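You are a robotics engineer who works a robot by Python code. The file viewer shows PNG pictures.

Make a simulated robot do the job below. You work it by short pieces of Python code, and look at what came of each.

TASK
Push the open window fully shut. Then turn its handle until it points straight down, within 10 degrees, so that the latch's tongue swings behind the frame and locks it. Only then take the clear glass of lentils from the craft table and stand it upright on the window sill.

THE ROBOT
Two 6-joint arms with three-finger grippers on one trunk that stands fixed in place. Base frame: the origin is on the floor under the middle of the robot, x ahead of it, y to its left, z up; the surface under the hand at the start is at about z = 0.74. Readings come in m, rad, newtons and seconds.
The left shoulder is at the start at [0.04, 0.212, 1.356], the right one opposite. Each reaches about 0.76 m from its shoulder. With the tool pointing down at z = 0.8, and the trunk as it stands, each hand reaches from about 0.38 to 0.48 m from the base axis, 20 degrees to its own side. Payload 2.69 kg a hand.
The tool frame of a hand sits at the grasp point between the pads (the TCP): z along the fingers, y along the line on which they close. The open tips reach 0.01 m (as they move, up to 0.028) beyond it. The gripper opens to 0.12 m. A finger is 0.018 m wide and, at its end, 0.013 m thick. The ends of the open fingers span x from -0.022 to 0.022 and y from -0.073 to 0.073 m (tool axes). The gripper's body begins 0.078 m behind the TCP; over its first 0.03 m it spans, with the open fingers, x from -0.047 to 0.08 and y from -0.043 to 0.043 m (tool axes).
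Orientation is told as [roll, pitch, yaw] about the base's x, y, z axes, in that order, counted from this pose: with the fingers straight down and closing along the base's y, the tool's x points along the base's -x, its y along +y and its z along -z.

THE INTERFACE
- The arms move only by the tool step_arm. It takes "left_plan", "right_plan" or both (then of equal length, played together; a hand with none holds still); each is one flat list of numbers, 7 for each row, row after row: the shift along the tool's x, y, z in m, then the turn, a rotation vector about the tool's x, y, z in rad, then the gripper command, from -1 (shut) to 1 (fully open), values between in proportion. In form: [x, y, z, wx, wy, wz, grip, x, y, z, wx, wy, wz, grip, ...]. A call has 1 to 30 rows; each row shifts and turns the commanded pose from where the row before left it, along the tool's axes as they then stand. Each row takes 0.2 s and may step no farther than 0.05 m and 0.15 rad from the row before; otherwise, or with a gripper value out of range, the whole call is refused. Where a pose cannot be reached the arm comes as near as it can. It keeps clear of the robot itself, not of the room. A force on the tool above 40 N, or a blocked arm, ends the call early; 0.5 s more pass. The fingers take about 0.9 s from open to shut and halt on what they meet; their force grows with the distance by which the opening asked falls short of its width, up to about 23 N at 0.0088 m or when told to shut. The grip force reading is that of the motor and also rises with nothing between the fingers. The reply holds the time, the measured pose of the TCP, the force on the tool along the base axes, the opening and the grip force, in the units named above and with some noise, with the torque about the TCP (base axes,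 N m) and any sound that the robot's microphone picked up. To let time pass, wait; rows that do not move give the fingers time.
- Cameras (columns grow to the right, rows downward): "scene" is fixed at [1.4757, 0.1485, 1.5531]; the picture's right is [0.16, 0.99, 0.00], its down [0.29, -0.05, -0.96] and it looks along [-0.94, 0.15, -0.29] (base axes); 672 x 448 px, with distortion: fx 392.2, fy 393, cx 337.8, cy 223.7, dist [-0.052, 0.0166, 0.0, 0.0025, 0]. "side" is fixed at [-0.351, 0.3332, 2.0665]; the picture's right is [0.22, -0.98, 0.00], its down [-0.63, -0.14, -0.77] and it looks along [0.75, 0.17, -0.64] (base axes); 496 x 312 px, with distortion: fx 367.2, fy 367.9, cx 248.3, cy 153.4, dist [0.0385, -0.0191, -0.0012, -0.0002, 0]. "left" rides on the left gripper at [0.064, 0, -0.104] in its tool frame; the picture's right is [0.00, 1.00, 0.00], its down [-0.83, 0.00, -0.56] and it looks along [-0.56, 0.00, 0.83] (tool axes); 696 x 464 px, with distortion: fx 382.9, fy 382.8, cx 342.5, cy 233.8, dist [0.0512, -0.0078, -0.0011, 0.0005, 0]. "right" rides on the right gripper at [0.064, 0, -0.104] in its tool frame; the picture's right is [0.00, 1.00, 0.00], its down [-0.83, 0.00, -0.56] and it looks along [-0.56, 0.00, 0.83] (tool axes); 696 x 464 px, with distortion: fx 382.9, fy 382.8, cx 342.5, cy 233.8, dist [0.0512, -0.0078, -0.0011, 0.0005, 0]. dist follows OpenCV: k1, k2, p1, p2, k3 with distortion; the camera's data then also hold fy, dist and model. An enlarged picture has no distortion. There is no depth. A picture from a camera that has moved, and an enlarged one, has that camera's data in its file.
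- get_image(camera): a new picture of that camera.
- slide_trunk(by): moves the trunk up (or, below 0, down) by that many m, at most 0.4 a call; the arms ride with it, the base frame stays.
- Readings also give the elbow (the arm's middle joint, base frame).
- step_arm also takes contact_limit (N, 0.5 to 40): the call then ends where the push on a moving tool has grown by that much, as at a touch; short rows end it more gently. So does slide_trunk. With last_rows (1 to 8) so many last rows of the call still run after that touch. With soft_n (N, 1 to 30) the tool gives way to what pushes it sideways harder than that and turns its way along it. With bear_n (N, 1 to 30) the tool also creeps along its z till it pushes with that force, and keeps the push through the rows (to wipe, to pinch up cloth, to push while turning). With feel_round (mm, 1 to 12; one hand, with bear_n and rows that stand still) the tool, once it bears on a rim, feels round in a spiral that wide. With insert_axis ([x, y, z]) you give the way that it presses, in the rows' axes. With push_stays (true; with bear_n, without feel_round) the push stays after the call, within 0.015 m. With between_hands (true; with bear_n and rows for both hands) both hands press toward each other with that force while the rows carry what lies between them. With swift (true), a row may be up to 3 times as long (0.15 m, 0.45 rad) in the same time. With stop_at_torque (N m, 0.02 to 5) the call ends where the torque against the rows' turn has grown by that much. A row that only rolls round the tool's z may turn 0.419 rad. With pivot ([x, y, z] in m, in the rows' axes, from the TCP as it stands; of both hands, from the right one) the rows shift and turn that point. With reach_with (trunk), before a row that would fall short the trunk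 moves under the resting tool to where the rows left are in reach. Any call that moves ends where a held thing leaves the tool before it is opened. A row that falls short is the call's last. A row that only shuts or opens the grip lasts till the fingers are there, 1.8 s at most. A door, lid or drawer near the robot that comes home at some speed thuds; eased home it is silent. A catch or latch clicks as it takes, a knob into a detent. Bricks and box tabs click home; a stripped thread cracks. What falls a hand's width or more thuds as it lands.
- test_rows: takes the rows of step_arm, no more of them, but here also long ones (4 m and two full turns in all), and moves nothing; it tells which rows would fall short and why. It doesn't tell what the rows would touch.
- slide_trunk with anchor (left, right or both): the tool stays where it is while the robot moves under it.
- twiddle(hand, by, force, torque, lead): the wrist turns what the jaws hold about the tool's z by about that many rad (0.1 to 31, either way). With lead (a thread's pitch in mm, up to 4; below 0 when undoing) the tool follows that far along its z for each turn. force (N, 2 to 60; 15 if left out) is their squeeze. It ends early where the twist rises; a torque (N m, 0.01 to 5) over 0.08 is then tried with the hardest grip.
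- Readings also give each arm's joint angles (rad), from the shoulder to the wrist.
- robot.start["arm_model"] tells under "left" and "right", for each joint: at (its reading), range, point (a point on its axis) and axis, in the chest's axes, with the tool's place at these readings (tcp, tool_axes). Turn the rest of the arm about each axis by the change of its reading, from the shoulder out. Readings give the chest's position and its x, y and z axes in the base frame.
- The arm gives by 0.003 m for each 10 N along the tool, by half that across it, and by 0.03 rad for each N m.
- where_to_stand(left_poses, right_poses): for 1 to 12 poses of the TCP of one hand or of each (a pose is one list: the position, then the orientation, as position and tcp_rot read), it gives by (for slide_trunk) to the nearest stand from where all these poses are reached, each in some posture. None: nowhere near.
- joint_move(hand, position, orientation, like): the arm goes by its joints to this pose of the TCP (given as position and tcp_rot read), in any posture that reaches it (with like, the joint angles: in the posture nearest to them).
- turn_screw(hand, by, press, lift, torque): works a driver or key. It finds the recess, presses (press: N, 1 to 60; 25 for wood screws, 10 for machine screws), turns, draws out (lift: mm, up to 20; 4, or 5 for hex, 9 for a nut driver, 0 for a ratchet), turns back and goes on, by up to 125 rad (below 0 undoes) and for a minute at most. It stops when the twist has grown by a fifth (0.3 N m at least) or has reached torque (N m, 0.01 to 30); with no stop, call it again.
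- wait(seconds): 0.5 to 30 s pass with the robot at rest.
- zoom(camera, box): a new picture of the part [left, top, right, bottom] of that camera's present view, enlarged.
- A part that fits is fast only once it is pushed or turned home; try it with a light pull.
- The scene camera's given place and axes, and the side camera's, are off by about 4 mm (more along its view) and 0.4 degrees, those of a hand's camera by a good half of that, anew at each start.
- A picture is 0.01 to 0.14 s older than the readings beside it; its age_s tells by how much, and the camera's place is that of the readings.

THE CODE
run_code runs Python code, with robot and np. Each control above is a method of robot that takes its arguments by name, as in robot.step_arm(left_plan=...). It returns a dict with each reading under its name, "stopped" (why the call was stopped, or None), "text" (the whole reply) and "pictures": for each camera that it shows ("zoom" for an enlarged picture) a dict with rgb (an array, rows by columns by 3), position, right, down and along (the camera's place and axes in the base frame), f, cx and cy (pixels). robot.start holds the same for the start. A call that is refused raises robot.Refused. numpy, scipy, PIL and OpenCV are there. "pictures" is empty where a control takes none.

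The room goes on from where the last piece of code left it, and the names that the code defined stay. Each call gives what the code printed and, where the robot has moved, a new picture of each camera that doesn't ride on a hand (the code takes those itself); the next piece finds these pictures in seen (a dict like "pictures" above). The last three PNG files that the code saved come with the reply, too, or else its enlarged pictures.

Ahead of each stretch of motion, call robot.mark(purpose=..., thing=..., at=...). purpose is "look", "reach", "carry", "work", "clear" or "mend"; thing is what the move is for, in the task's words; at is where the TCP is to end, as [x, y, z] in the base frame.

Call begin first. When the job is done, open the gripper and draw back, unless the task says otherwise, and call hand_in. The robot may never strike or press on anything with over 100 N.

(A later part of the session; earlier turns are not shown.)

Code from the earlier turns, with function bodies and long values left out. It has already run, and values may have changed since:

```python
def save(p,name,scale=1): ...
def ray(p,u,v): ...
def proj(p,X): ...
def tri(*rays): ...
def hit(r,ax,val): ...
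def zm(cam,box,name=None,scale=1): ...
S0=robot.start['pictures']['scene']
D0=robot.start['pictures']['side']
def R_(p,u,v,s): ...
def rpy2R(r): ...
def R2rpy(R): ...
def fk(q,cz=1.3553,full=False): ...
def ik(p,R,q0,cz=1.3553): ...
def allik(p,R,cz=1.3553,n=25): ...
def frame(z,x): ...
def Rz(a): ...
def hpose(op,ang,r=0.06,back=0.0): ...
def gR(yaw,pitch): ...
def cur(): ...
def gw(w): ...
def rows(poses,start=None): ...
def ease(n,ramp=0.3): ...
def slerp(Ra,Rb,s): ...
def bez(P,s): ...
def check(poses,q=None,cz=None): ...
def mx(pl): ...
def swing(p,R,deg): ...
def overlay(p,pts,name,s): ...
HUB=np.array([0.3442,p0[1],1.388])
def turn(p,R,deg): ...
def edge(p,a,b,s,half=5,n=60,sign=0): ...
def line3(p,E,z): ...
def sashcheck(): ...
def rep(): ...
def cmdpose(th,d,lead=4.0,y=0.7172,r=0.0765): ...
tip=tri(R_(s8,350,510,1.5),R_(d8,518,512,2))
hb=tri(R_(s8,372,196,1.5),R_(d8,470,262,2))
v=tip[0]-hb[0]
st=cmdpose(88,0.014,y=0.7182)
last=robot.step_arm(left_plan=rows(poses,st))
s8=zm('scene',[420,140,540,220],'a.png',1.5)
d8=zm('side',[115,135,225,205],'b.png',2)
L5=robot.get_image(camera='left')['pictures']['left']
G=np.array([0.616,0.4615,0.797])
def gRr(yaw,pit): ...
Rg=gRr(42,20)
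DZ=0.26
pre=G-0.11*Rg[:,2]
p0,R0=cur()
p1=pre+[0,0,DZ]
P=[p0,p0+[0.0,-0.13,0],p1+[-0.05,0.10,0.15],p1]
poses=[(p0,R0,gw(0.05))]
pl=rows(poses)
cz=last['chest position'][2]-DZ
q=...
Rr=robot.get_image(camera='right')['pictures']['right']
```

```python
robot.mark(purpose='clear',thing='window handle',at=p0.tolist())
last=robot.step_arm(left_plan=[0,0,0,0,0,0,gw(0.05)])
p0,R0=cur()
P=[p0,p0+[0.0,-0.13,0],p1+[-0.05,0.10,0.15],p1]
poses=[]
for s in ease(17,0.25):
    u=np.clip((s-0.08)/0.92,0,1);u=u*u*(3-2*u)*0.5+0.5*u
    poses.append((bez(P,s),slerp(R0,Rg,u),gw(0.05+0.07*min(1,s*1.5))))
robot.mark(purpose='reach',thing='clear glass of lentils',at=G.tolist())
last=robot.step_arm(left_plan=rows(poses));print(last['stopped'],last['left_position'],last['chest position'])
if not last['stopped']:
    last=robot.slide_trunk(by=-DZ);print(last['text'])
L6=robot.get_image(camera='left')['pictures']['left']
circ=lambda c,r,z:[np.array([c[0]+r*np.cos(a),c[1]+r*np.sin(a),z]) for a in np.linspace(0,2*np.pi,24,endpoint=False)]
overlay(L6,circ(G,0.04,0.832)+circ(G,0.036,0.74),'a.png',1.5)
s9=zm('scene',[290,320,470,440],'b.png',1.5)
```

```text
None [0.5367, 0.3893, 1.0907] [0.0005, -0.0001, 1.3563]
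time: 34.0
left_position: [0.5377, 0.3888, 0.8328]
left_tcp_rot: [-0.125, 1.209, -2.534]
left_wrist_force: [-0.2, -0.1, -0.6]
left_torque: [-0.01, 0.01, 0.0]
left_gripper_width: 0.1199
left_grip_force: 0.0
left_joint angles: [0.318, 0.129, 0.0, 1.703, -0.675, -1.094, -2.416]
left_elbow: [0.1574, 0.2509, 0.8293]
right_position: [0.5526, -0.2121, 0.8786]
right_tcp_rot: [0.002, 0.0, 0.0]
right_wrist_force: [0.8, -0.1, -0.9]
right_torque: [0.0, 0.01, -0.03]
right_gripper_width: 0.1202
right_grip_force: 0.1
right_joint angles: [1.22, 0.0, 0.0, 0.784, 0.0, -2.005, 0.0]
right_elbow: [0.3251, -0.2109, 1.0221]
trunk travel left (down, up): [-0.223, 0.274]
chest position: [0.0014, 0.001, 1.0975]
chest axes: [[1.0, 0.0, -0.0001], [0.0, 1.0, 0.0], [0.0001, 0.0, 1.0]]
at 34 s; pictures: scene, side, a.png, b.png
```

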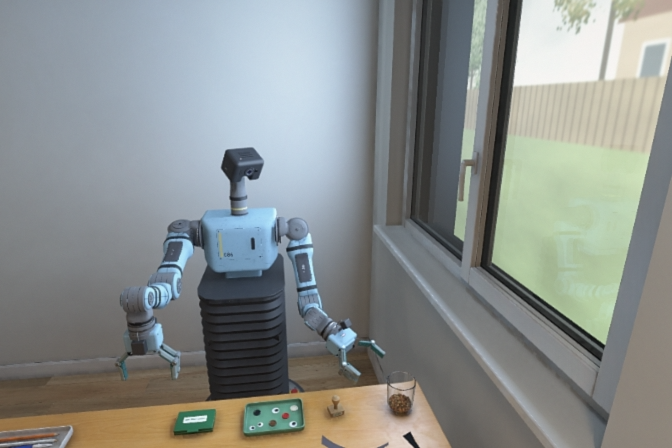

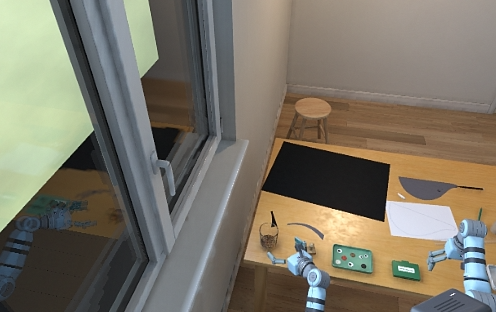

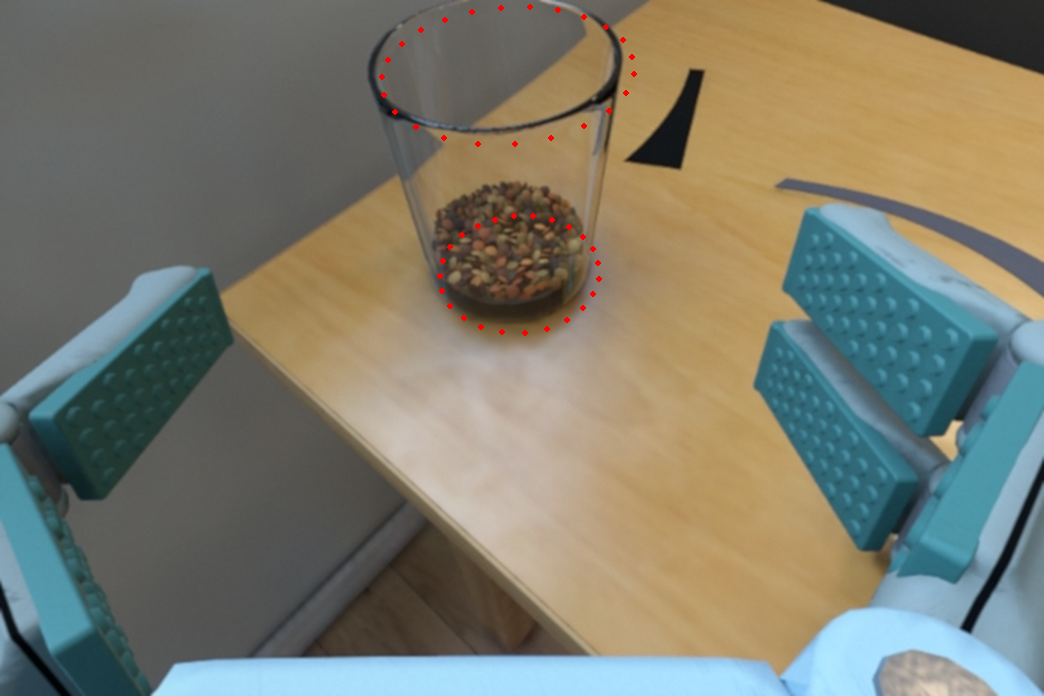

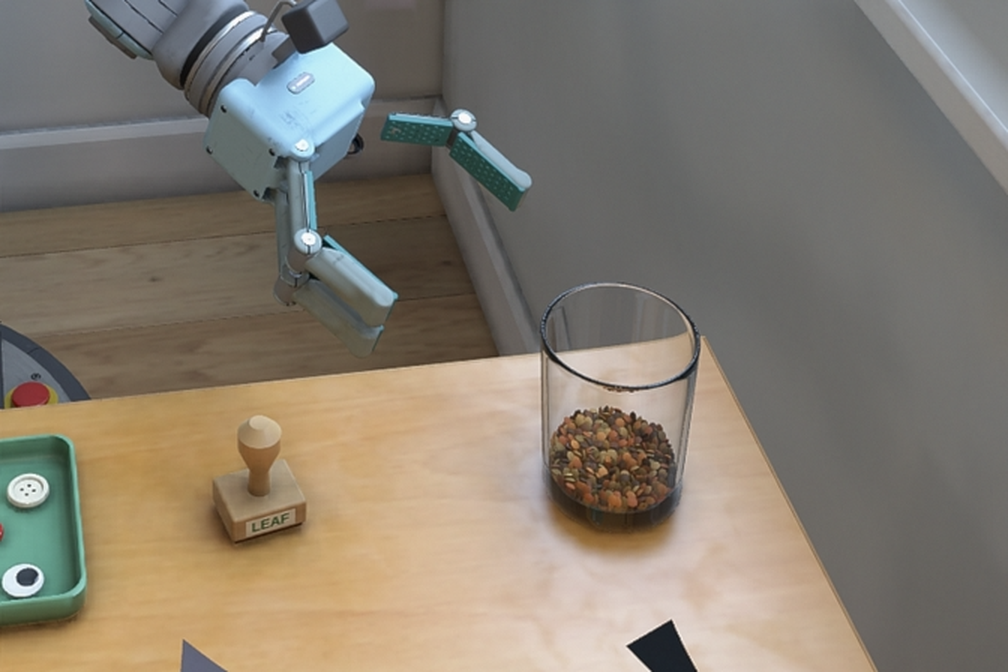

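```python
G=np.array([0.617,0.4635,0.798]);GG=gw(0.069)
p0,R0=cur()
poses=[(p0+(G-p0)*s,slerp(R0,Rg,s),gw(0.12-0.014*s)) for s in ease(8,0.3)]
poses+=[(G,Rg,gw(0.086)),(G,Rg,GG)]
last=robot.step_arm(left_plan=rows(poses));print(last['text'])
L7=robot.get_image(camera='left')['pictures']['left'];save(L7,'a.png',1.5)
sg2=zm('scene',[360,360,450,420],'b.png',1.5)
dg2=zm('side',[230,210,310,260],'c.png',2)
```

```text
time: 36.9
left_position: [0.6157, 0.4635, 0.7967]
left_tcp_rot: [-0.101, 1.211, -2.513]
left_wrist_force: [0.4, 0.5, 1.3]
left_mean force: [-0.09, -0.02, 0.18]
left_torque: [-0.03, -0.01, 0.02]
left_gripper_width: 0.0752
left_grip_force: 13.9
left_joint angles: [0.611, 0.258, 0.0, 1.023, -0.705, -0.733, -2.175]
left_elbow: [0.2235, 0.2873, 0.8834]
right_position: [0.5521, -0.2116, 0.8765]
right_tcp_rot: [0.002, 0.0, 0.0]
right_wrist_force: [-0.5, -0.8, -1.2]
right_mean force: [0.18, -0.06, -0.4]
right_torque: [0.03, -0.01, 0.0]
right_gripper_width: 0.1202
right_grip_force: 0.0
right_joint angles: [1.215, 0.0, 0.0, 0.792, 0.0, -2.009, 0.0]
right_elbow: [0.322, -0.2106, 1.0228]
left joints allow a turn about the tool's z of: [0.698, -5.061]
trunk travel left (down, up): [-0.223, 0.274]
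chest position: [0.0016, 0.0011, 1.0975]
chest axes: [[1.0, 0.0, -0.0002], [0.0, 1.0, -0.0001], [0.0002, 0.0001, 1.0]]
at 37 s; pictures: scene, side, a.png, b.png, c.png
```

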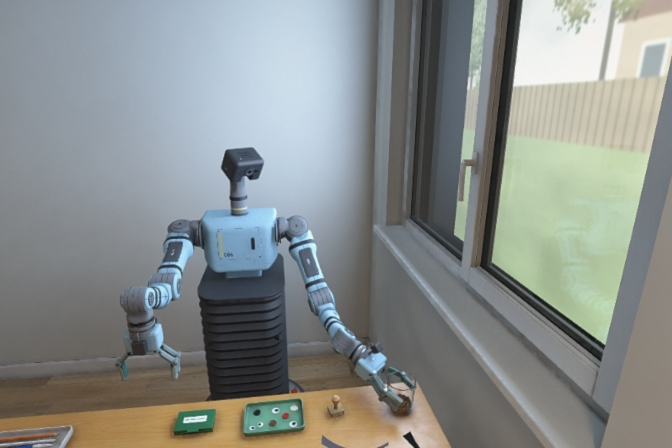

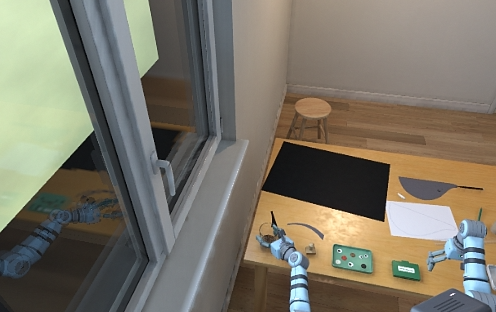

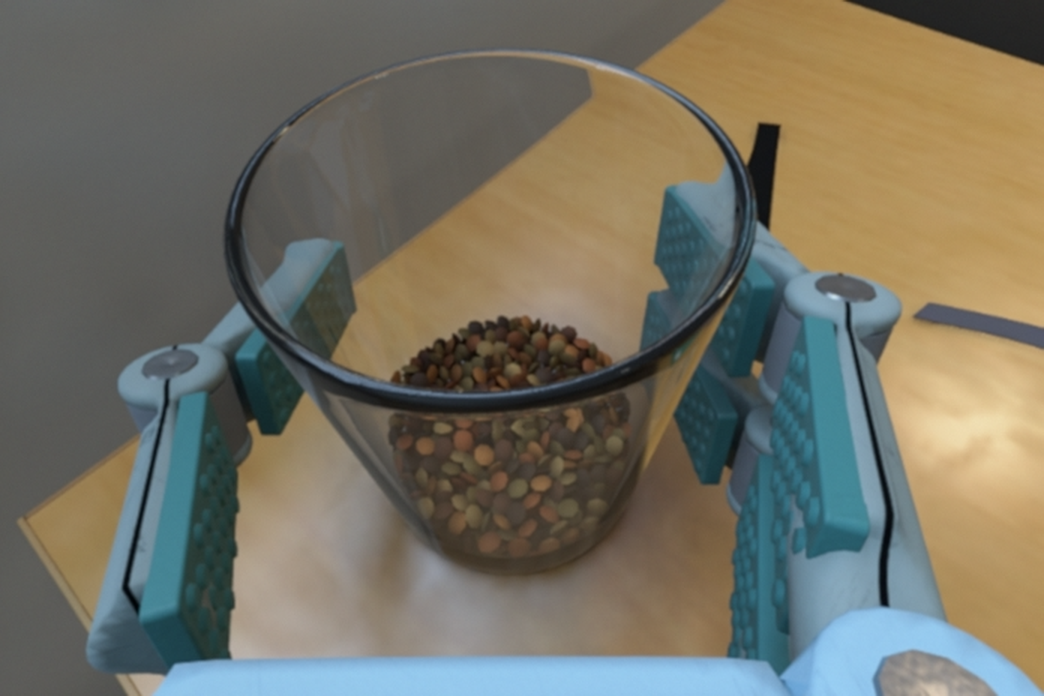

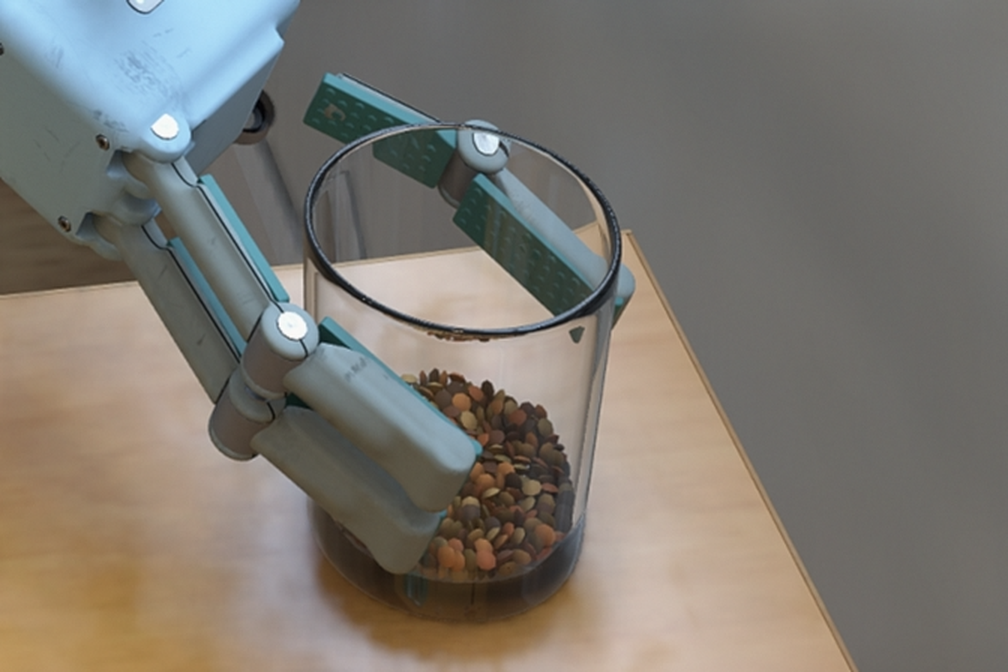

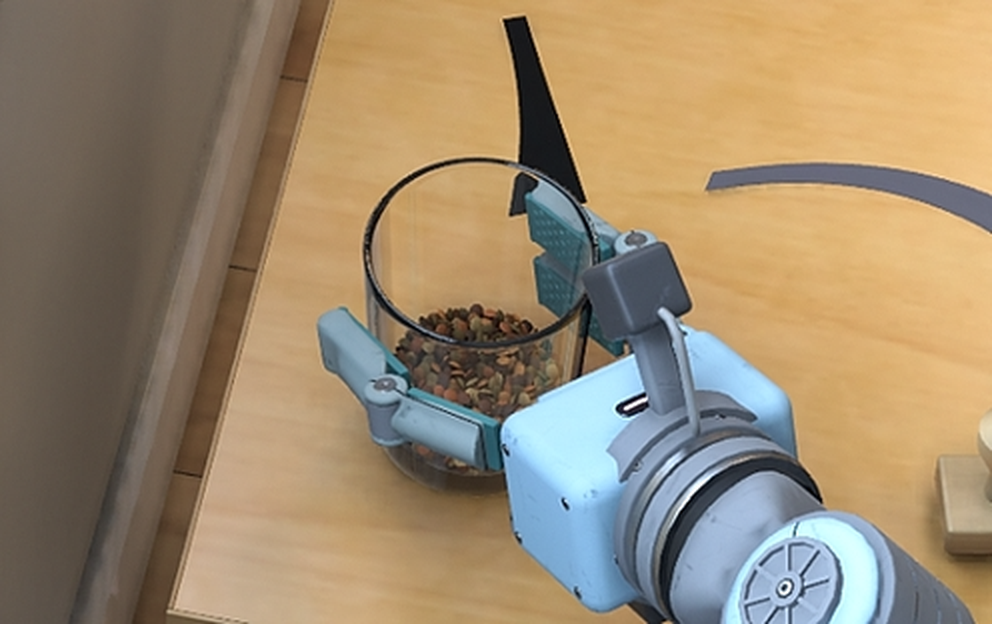

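```python
p0,R0=cur();GG=gw(0.067)
T=np.array([0.51,0.701,p0[2]+0.21]);p1=T+[0,0,0.022]
P=[p0,p0+[0,0,0.16],np.array([0.575,0.50,1.10]),p1+[0.005,-0.015,0.065],p1]
ss=np.linspace(0,1,400);C=np.array([bez(P,s) for s in ss]);al=np.r_[0,np.cumsum(np.linalg.norm(np.diff(C,axis=0),axis=1))];print(al[-1])
poses=[]
for s in ease(24,0.3):
    u=s*s*(3-2*s)
    poses.append((bez(P,np.interp(s*al[-1],al,ss)),Rz(np.radians(33)*u)@R0,GG))
check(poses);pl=rows(poses);t=robot.test_rows(left_plan=pl)['text'];print(mx(pl),t)
ok=all(p[2]-0.057>0.97 for p,_,_ in poses if p[1]>0.56)
print(ok)
if ok and t.startswith('every'):
    robot.mark(purpose='carry',thing='clear glass of lentils',at=T.tolist())
    last=robot.step_arm(left_plan=pl);print(last['text'])
    L8=robot.get_image(camera='left')['pictures']['left'];save(L8,'a.png',1.5)
    u,v=proj(S0,T);sg3=zm('scene',[int(u-52),int(v-32),int(u+53),int(v+38)],'b.png',1.5)
    u,v=proj(D0,T);dg3=zm('side',[int(u-40),int(v-25),int(u+40),int(v+25)],'c.png',2)
```

```text
0.4569003124292628
[0.6157 0.4635 0.7986] [ 0.61  0.26  1.03 -0.69 -0.74 -2.19] 0.0 elb [0.225 0.288 0.882] wr [0.463 0.325 0.876]
[0.6157 0.4635 0.8043] [ 0.61  0.26  1.06 -0.68 -0.76 -2.21] 0.0 elb [0.225 0.288 0.882] wr [0.463 0.325 0.882]
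[0.6155 0.4637 0.8137] [ 0.61  0.27  1.09 -0.65 -0.79 -2.24] 0.0 elb [0.225 0.29  0.882] wr [0.463 0.325 0.891]
[0.6152 0.464  0.8269] [ 0.62  0.27  1.14 -0.62 -0.83 -2.29] 0.0 elb [0.226 0.291 0.883] wr [0.463 0.324 0.904]
[0.6144 0.4649 0.8438] [ 0.63  0.28  1.19 -0.59 -0.89 -2.33] 0.0 elb [0.228 0.293 0.886] wr [0.464 0.324 0.921]
[0.6129 0.4666 0.8645] [ 0.65  0.28  1.24 -0.56 -0.96 -2.37] 0.0 elb [0.232 0.294 0.89 ] wr [0.465 0.323 0.942]
[0.6105 0.4697 0.8887] [ 0.68  0.29  1.29 -0.55 -1.03 -2.41] 0.0 elb [0.238 0.296 0.896] wr [0.466 0.322 0.966]
[0.607  0.4748 0.9152] [ 0.72  0.29  1.33 -0.55 -1.12 -2.44] 0.0 elb [0.246 0.298 0.905] wr [0.468 0.322 0.992]
[0.6024 0.4819 0.941 ] [ 0.77  0.3   1.35 -0.55 -1.19 -2.46] 0.0 elb [0.254 0.3   0.915] wr [0.47  0.323 1.018]
[0.5968 0.4913 0.9659] [ 0.82  0.31  1.36 -0.57 -1.26 -2.48] 0.0 elb [0.263 0.303 0.928] wr [0.472 0.327 1.043]
[0.5902 0.5034 0.9893] [ 0.87  0.33  1.35 -0.58 -1.31 -2.5 ] 0.0 elb [0.271 0.307 0.941] wr [0.474 0.333 1.067]
[0.5825 0.5182 1.0107] [ 0.93  0.35  1.33 -0.59 -1.36 -2.51] 0.0 elb [0.277 0.313 0.955] wr [0.475 0.342 1.088]
[0.574  0.5359 1.0295] [ 0.98  0.38  1.3  -0.6  -1.39 -2.51] 0.0 elb [0.282 0.321 0.969] wr [0.476 0.354 1.107]
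[0.5649 0.5562 1.0451] [ 1.03  0.41  1.26 -0.61 -1.4  -2.51] 0.0 elb [0.284 0.33  0.983] wr [0.476 0.37  1.122]
[0.5552 0.5787 1.0568] [ 1.07  0.45  1.2  -0.61 -1.4  -2.51] 0.0 elb [0.285 0.34  0.995] wr [0.475 0.389 1.134]
[0.5454 0.6029 1.0643] [ 1.11  0.49  1.14 -0.61 -1.39 -2.5 ] 0.0 elb [0.283 0.351 1.007] wr [0.473 0.409 1.142]
[0.5357 0.6281 1.0673] [ 1.13  0.53  1.08 -0.6  -1.35 -2.48] 0.0 elb [0.28  0.362 1.016] wr [0.471 0.432 1.145]
[0.5272 0.651  1.0655] [ 1.15  0.57  1.01 -0.59 -1.31 -2.46] 0.0 elb [0.276 0.372 1.023] wr [0.468 0.453 1.143]
[0.5205 0.6699 1.06  ] [ 1.16  0.61  0.95 -0.59 -1.27 -2.44] 0.0 elb [0.272 0.38  1.026] wr [0.464 0.471 1.137]
[0.5156 0.6841 1.0522] [ 1.16  0.63  0.91 -0.58 -1.23 -2.42] 0.0 elb [0.268 0.386 1.028] wr [0.461 0.485 1.13 ]
[0.5125 0.6935 1.0436] [ 1.15  0.65  0.88 -0.57 -1.2  -2.4 ] 0.0 elb [0.264 0.389 1.027] wr [0.459 0.494 1.121]
[0.5108 0.6985 1.0358] [ 1.13  0.66  0.86 -0.57 -1.18 -2.38] 0.0 elb [0.262 0.391 1.024] wr [0.458 0.499 1.113]
[0.5102 0.7005 1.0305] [ 1.12  0.66  0.86 -0.56 -1.17 -2.37] 0.0 elb [0.261 0.392 1.022] wr [0.457 0.501 1.108]
[0.51   0.701  1.0287] [ 1.12  0.66  0.85 -0.56 -1.16 -2.37] 0.0 elb [0.26  0.393 1.022] wr [0.457 0.501 1.106]
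(24, np.float64(0.027180474353659907), np.float64(0.05116518375085274)) every row is in reach
True
time: 42.8
left_position: [0.509, 0.7015, 1.0276]
left_tcp_rot: [-0.087, 1.214, -1.927]
left_wrist_force: [0.0, -0.2, -3.7]
left_torque: [-0.02, -0.02, -0.02]
left_gripper_width: 0.0752
left_grip_force: 18.0
left_joint angles: [1.1, 0.668, 0.0, 0.885, -0.546, -1.175, -2.367]
left_elbow: [0.2561, 0.3948, 1.0172]
right_position: [0.5524, -0.2112, 0.8763]
right_tcp_rot: [0.002, 0.0, 0.0]
right_wrist_force: [0.5, -0.7, 0.1]
right_torque: [-0.02, 0.04, -0.01]
right_gripper_width: 0.1202
right_grip_force: 0.0
right_joint angles: [1.215, 0.0, 0.0, 0.792, 0.0, -2.007, 0.0]
right_elbow: [0.322, -0.2106, 1.0228]
left joints allow a turn about the tool's z of: [0.524, -5.236]
trunk travel left (down, up): [-0.223, 0.274]
chest position: [0.0011, 0.0016, 1.0982]
chest axes: [[1.0, 0.0, -0.0006], [0.0, 1.0, -0.0007], [0.0006, 0.0007, 1.0]]
at 43 s; pictures: scene, side, a.png, b.png, c.png
```

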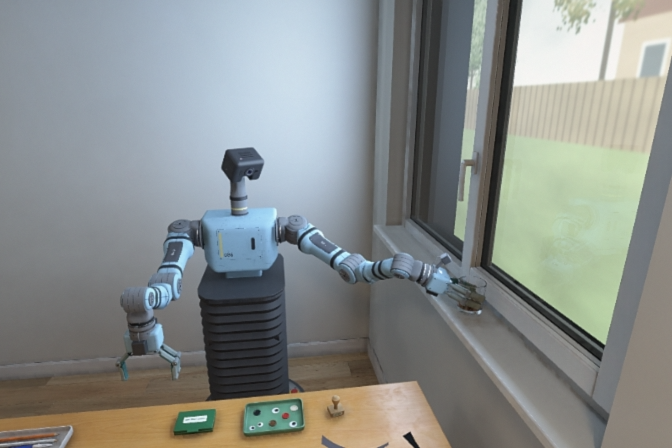

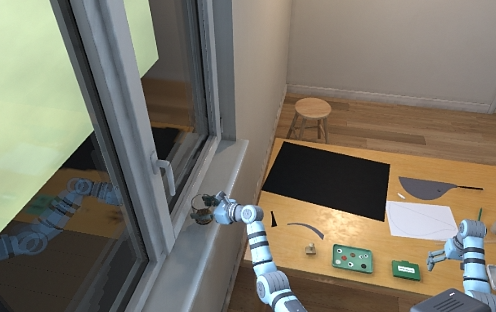

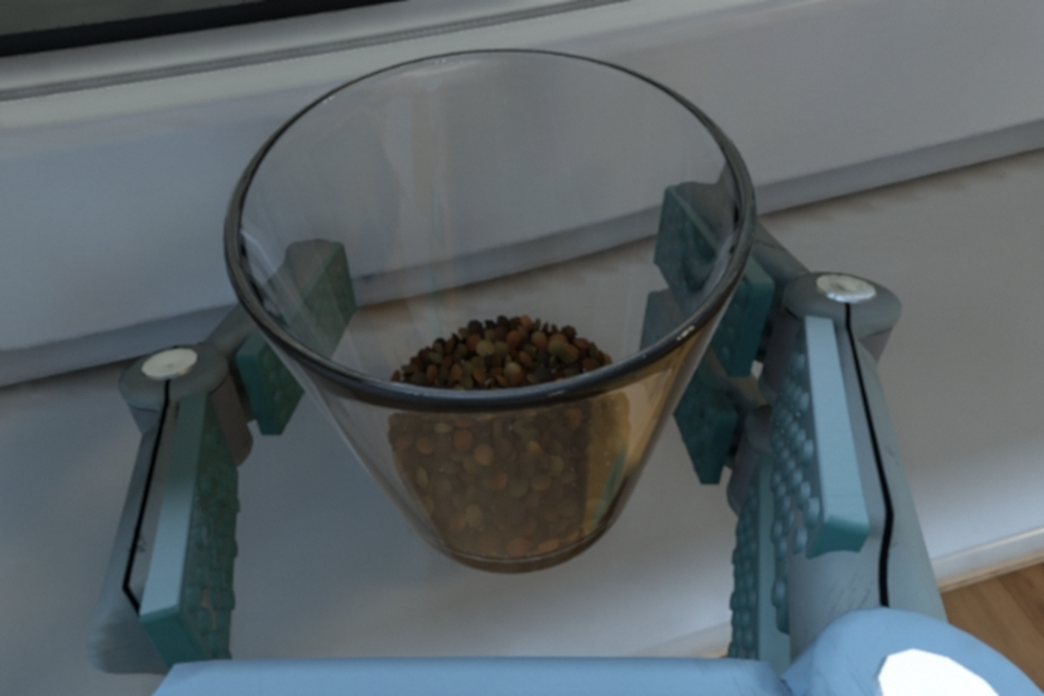

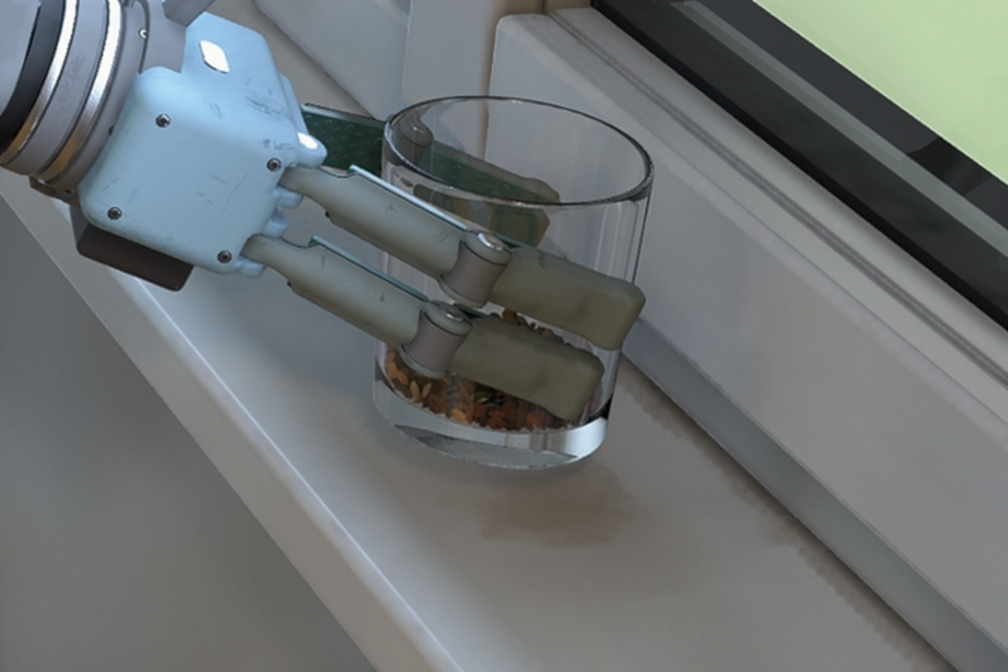

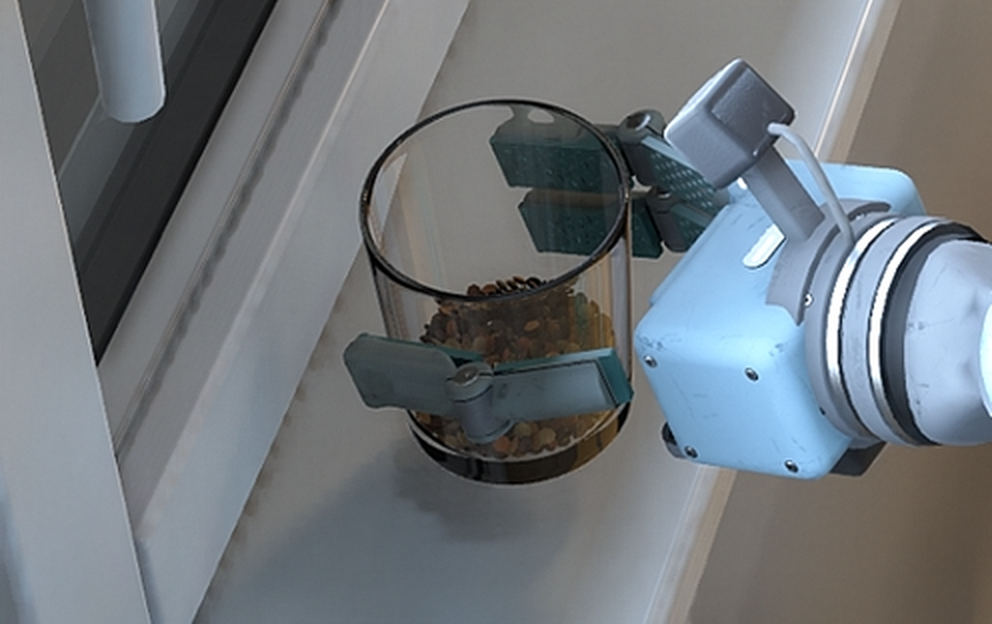

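```python
p0,R0=cur()
dz=np.cumsum([0.004,0.004,0.003]+[0.002]*10)
last=robot.step_arm(left_plan=rows([(p0-[0,0,d],R0,GG) for d in dz]),contact_limit=4);print(last['text'])
u,v=proj(S0,T);sg3=zm('scene',[int(u-52),int(v-32),int(u+53),int(v+38)],'b.png',1.5)
L8=robot.get_image(camera='left')['pictures']['left'];save(L8,'a.png',1.5)
```

```text
time: 45.6
left_position: [0.5091, 0.7003, 1.0058]
left_tcp_rot: [-0.089, 1.214, -1.927]
left_wrist_force: [0.2, 0.3, -2.1]
left_torque: [0.04, 0.0, 0.0]
left_gripper_width: 0.0752
left_grip_force: 18.0
left_joint angles: [1.051, 0.665, 0.0, 0.876, -0.55, -1.147, -2.318]
left_elbow: [0.2538, 0.392, 1.005]
right_position: [0.5522, -0.2114, 0.8763]
right_tcp_rot: [0.002, 0.0, 0.0]
right_wrist_force: [0.7, 0.5, 0.9]
right_torque: [0.05, 0.02, 0.0]
right_gripper_width: 0.1202
right_grip_force: 0.0
right_joint angles: [1.215, 0.0, 0.0, 0.792, 0.0, -2.009, 0.0]
right_elbow: [0.3229, -0.2115, 1.0241]
left joints allow a turn about the tool's z of: [0.698, -5.236]
trunk travel left (down, up): [-0.224, 0.273]
chest position: [0.0009, 0.0014, 1.0982]
chest axes: [[1.0, 0.0, -0.0004], [0.0, 1.0, -0.0005], [0.0004, 0.0005, 1.0]]
stopped in row 12 (left hand): the force on the tool changed by as much as was asked; the commanded pose now lies on the row's line, as far along as the tool got
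at 46 s; pictures: scene, side, b.png, a.png
```

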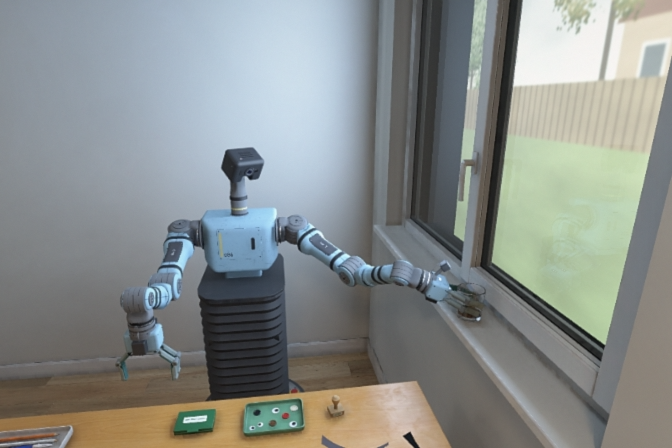

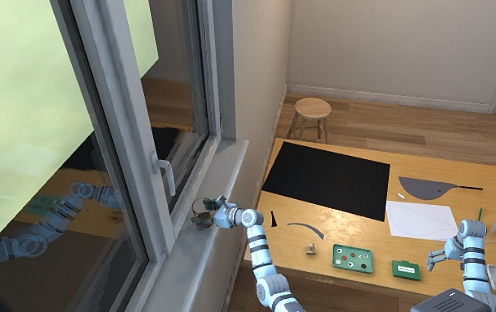

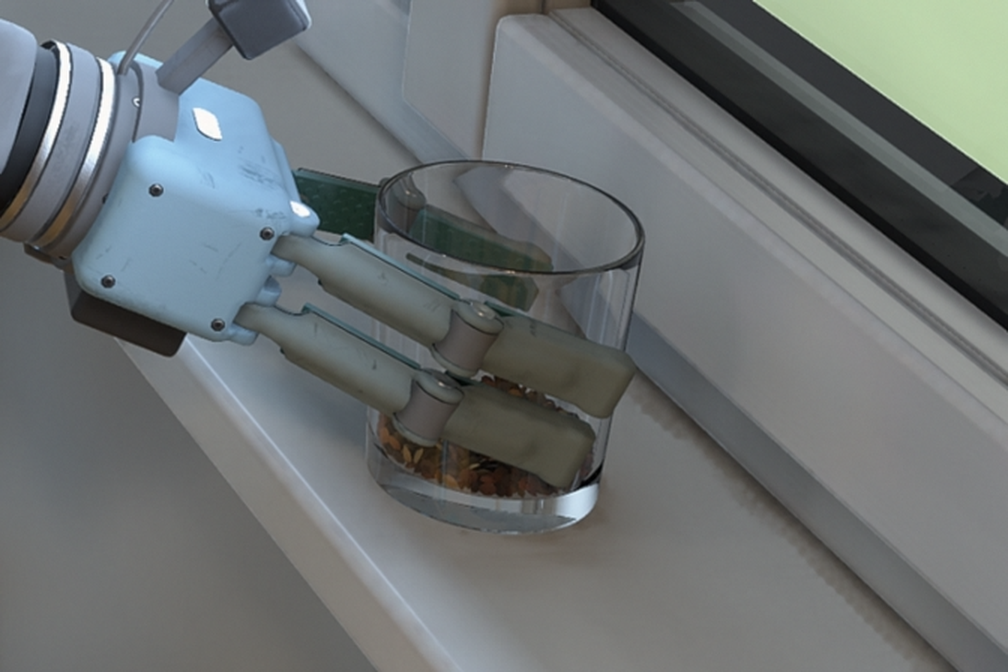

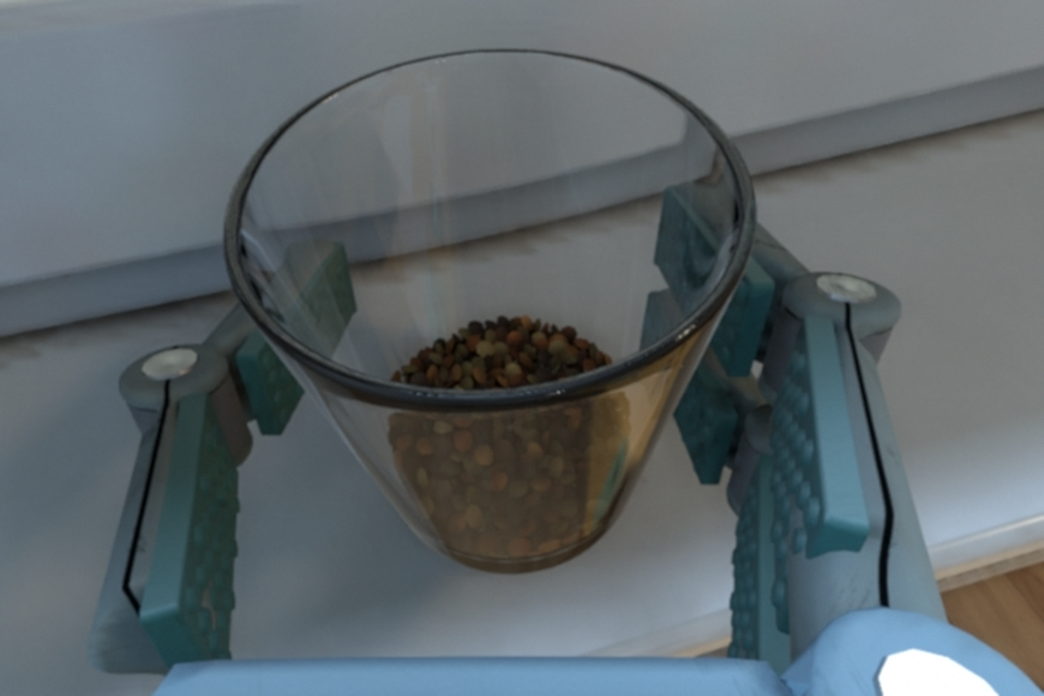

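```python
p0,R0=cur();pd=p0-[0,0,0.0005];p1=p0-0.16*R0[:,2]+[0,0,0.01]
poses=[(pd,R0,gw(0.074)),(pd,R0,gw(0.108))]+[(pd+(p1-pd)*s,R0,gw(0.108+0.012*min(1,3*s))) for s in ease(10,0.35)]
pl=rows(poses);t=robot.test_rows(left_plan=pl)['text'];print(t)
if t.startswith('every'):
    robot.mark(purpose='clear',thing='clear glass of lentils',at=p1.tolist())
    last=robot.step_arm(left_plan=pl);print(last['text'])
    u,v=proj(S0,T);sg3=zm('scene',[int(u-52),int(v-32),int(u+53),int(v+38)],'a.png',1.5)
    d9=zm('side',[110,135,280,250],'b.png',2)
    s8=zm('scene',[420,140,540,220],'c.png',1.5);s6=sashcheck()
```

```text
every row is in reach
time: 48.7
left_position: [0.469, 0.5539, 1.0693]
left_tcp_rot: [-0.092, 1.216, -1.934]
left_wrist_force: [-1.2, -0.3, -0.7]
left_torque: [0.02, 0.01, 0.0]
left_gripper_width: 0.1201
left_grip_force: 0.0
left_joint angles: [0.915, 0.489, 0.0, 1.644, -0.667, -1.756, -2.587]
left_elbow: [0.2632, 0.353, 0.9618]
right_position: [0.5521, -0.2116, 0.8764]
right_tcp_rot: [0.002, 0.0, 0.0]
right_wrist_force: [0.7, -0.8, 0.3]
right_torque: [-0.02, -0.01, 0.0]
right_gripper_width: 0.1202
right_grip_force: 0.1
right_joint angles: [1.215, 0.0, 0.0, 0.792, 0.0, -2.007, 0.0]
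right_elbow: [0.3259, -0.2102, 1.0203]
left joints allow a turn about the tool's z of: [0.349, -5.585]
trunk travel left (down, up): [-0.224, 0.273]
chest position: [0.001, -0.001, 1.0979]
chest axes: [[1.0, 0.0, -0.0003], [0.0, 1.0, -0.0001], [0.0003, 0.0001, 1.0]]
sash bottom y@0.35=0.7641 slope=-0.248 deg res 0.00009
frame foot y@0.35=0.7790 slope=-0.156 deg res 0.00024
sill edge y@0.35=0.6369 slope=-0.267 deg res 0.00071
at 49 s; pictures: scene, side, a.png, b.png, c.png
```

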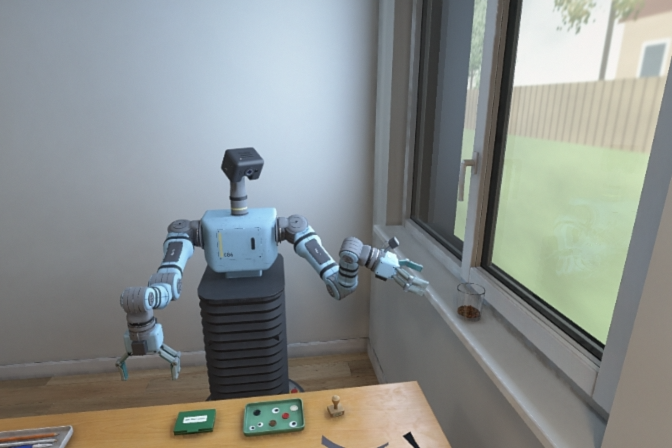

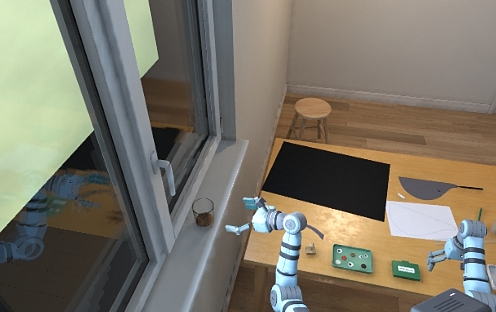

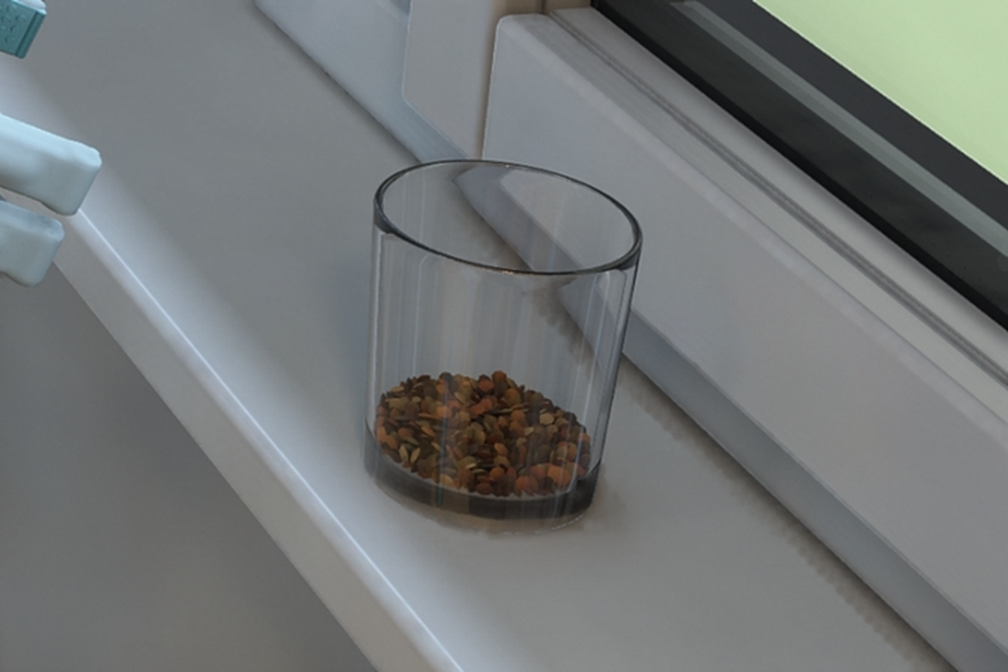

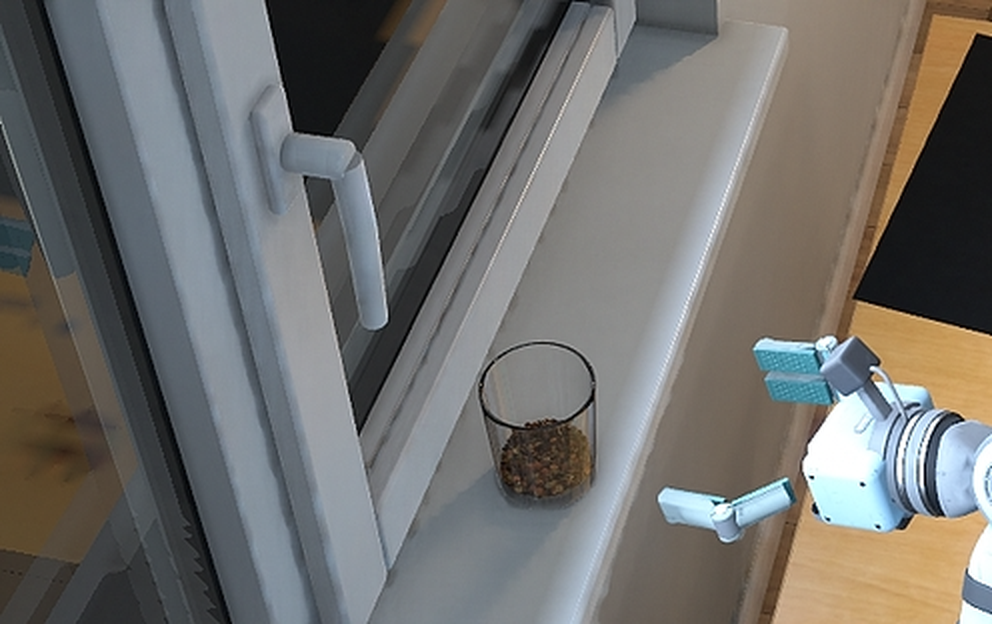

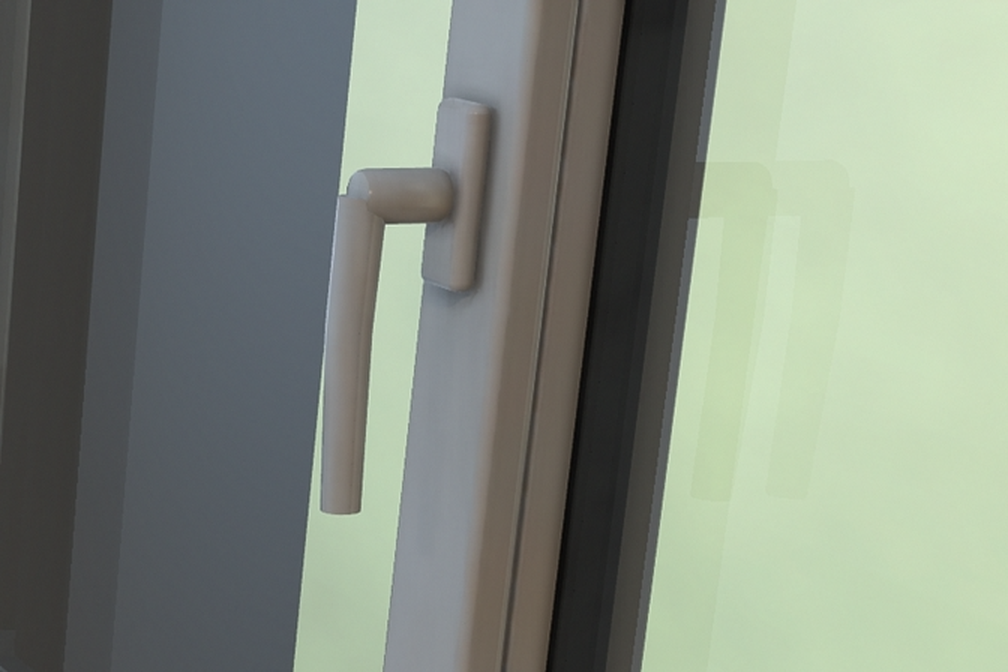

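Request:
hand_in()

```text
Handed in.
```

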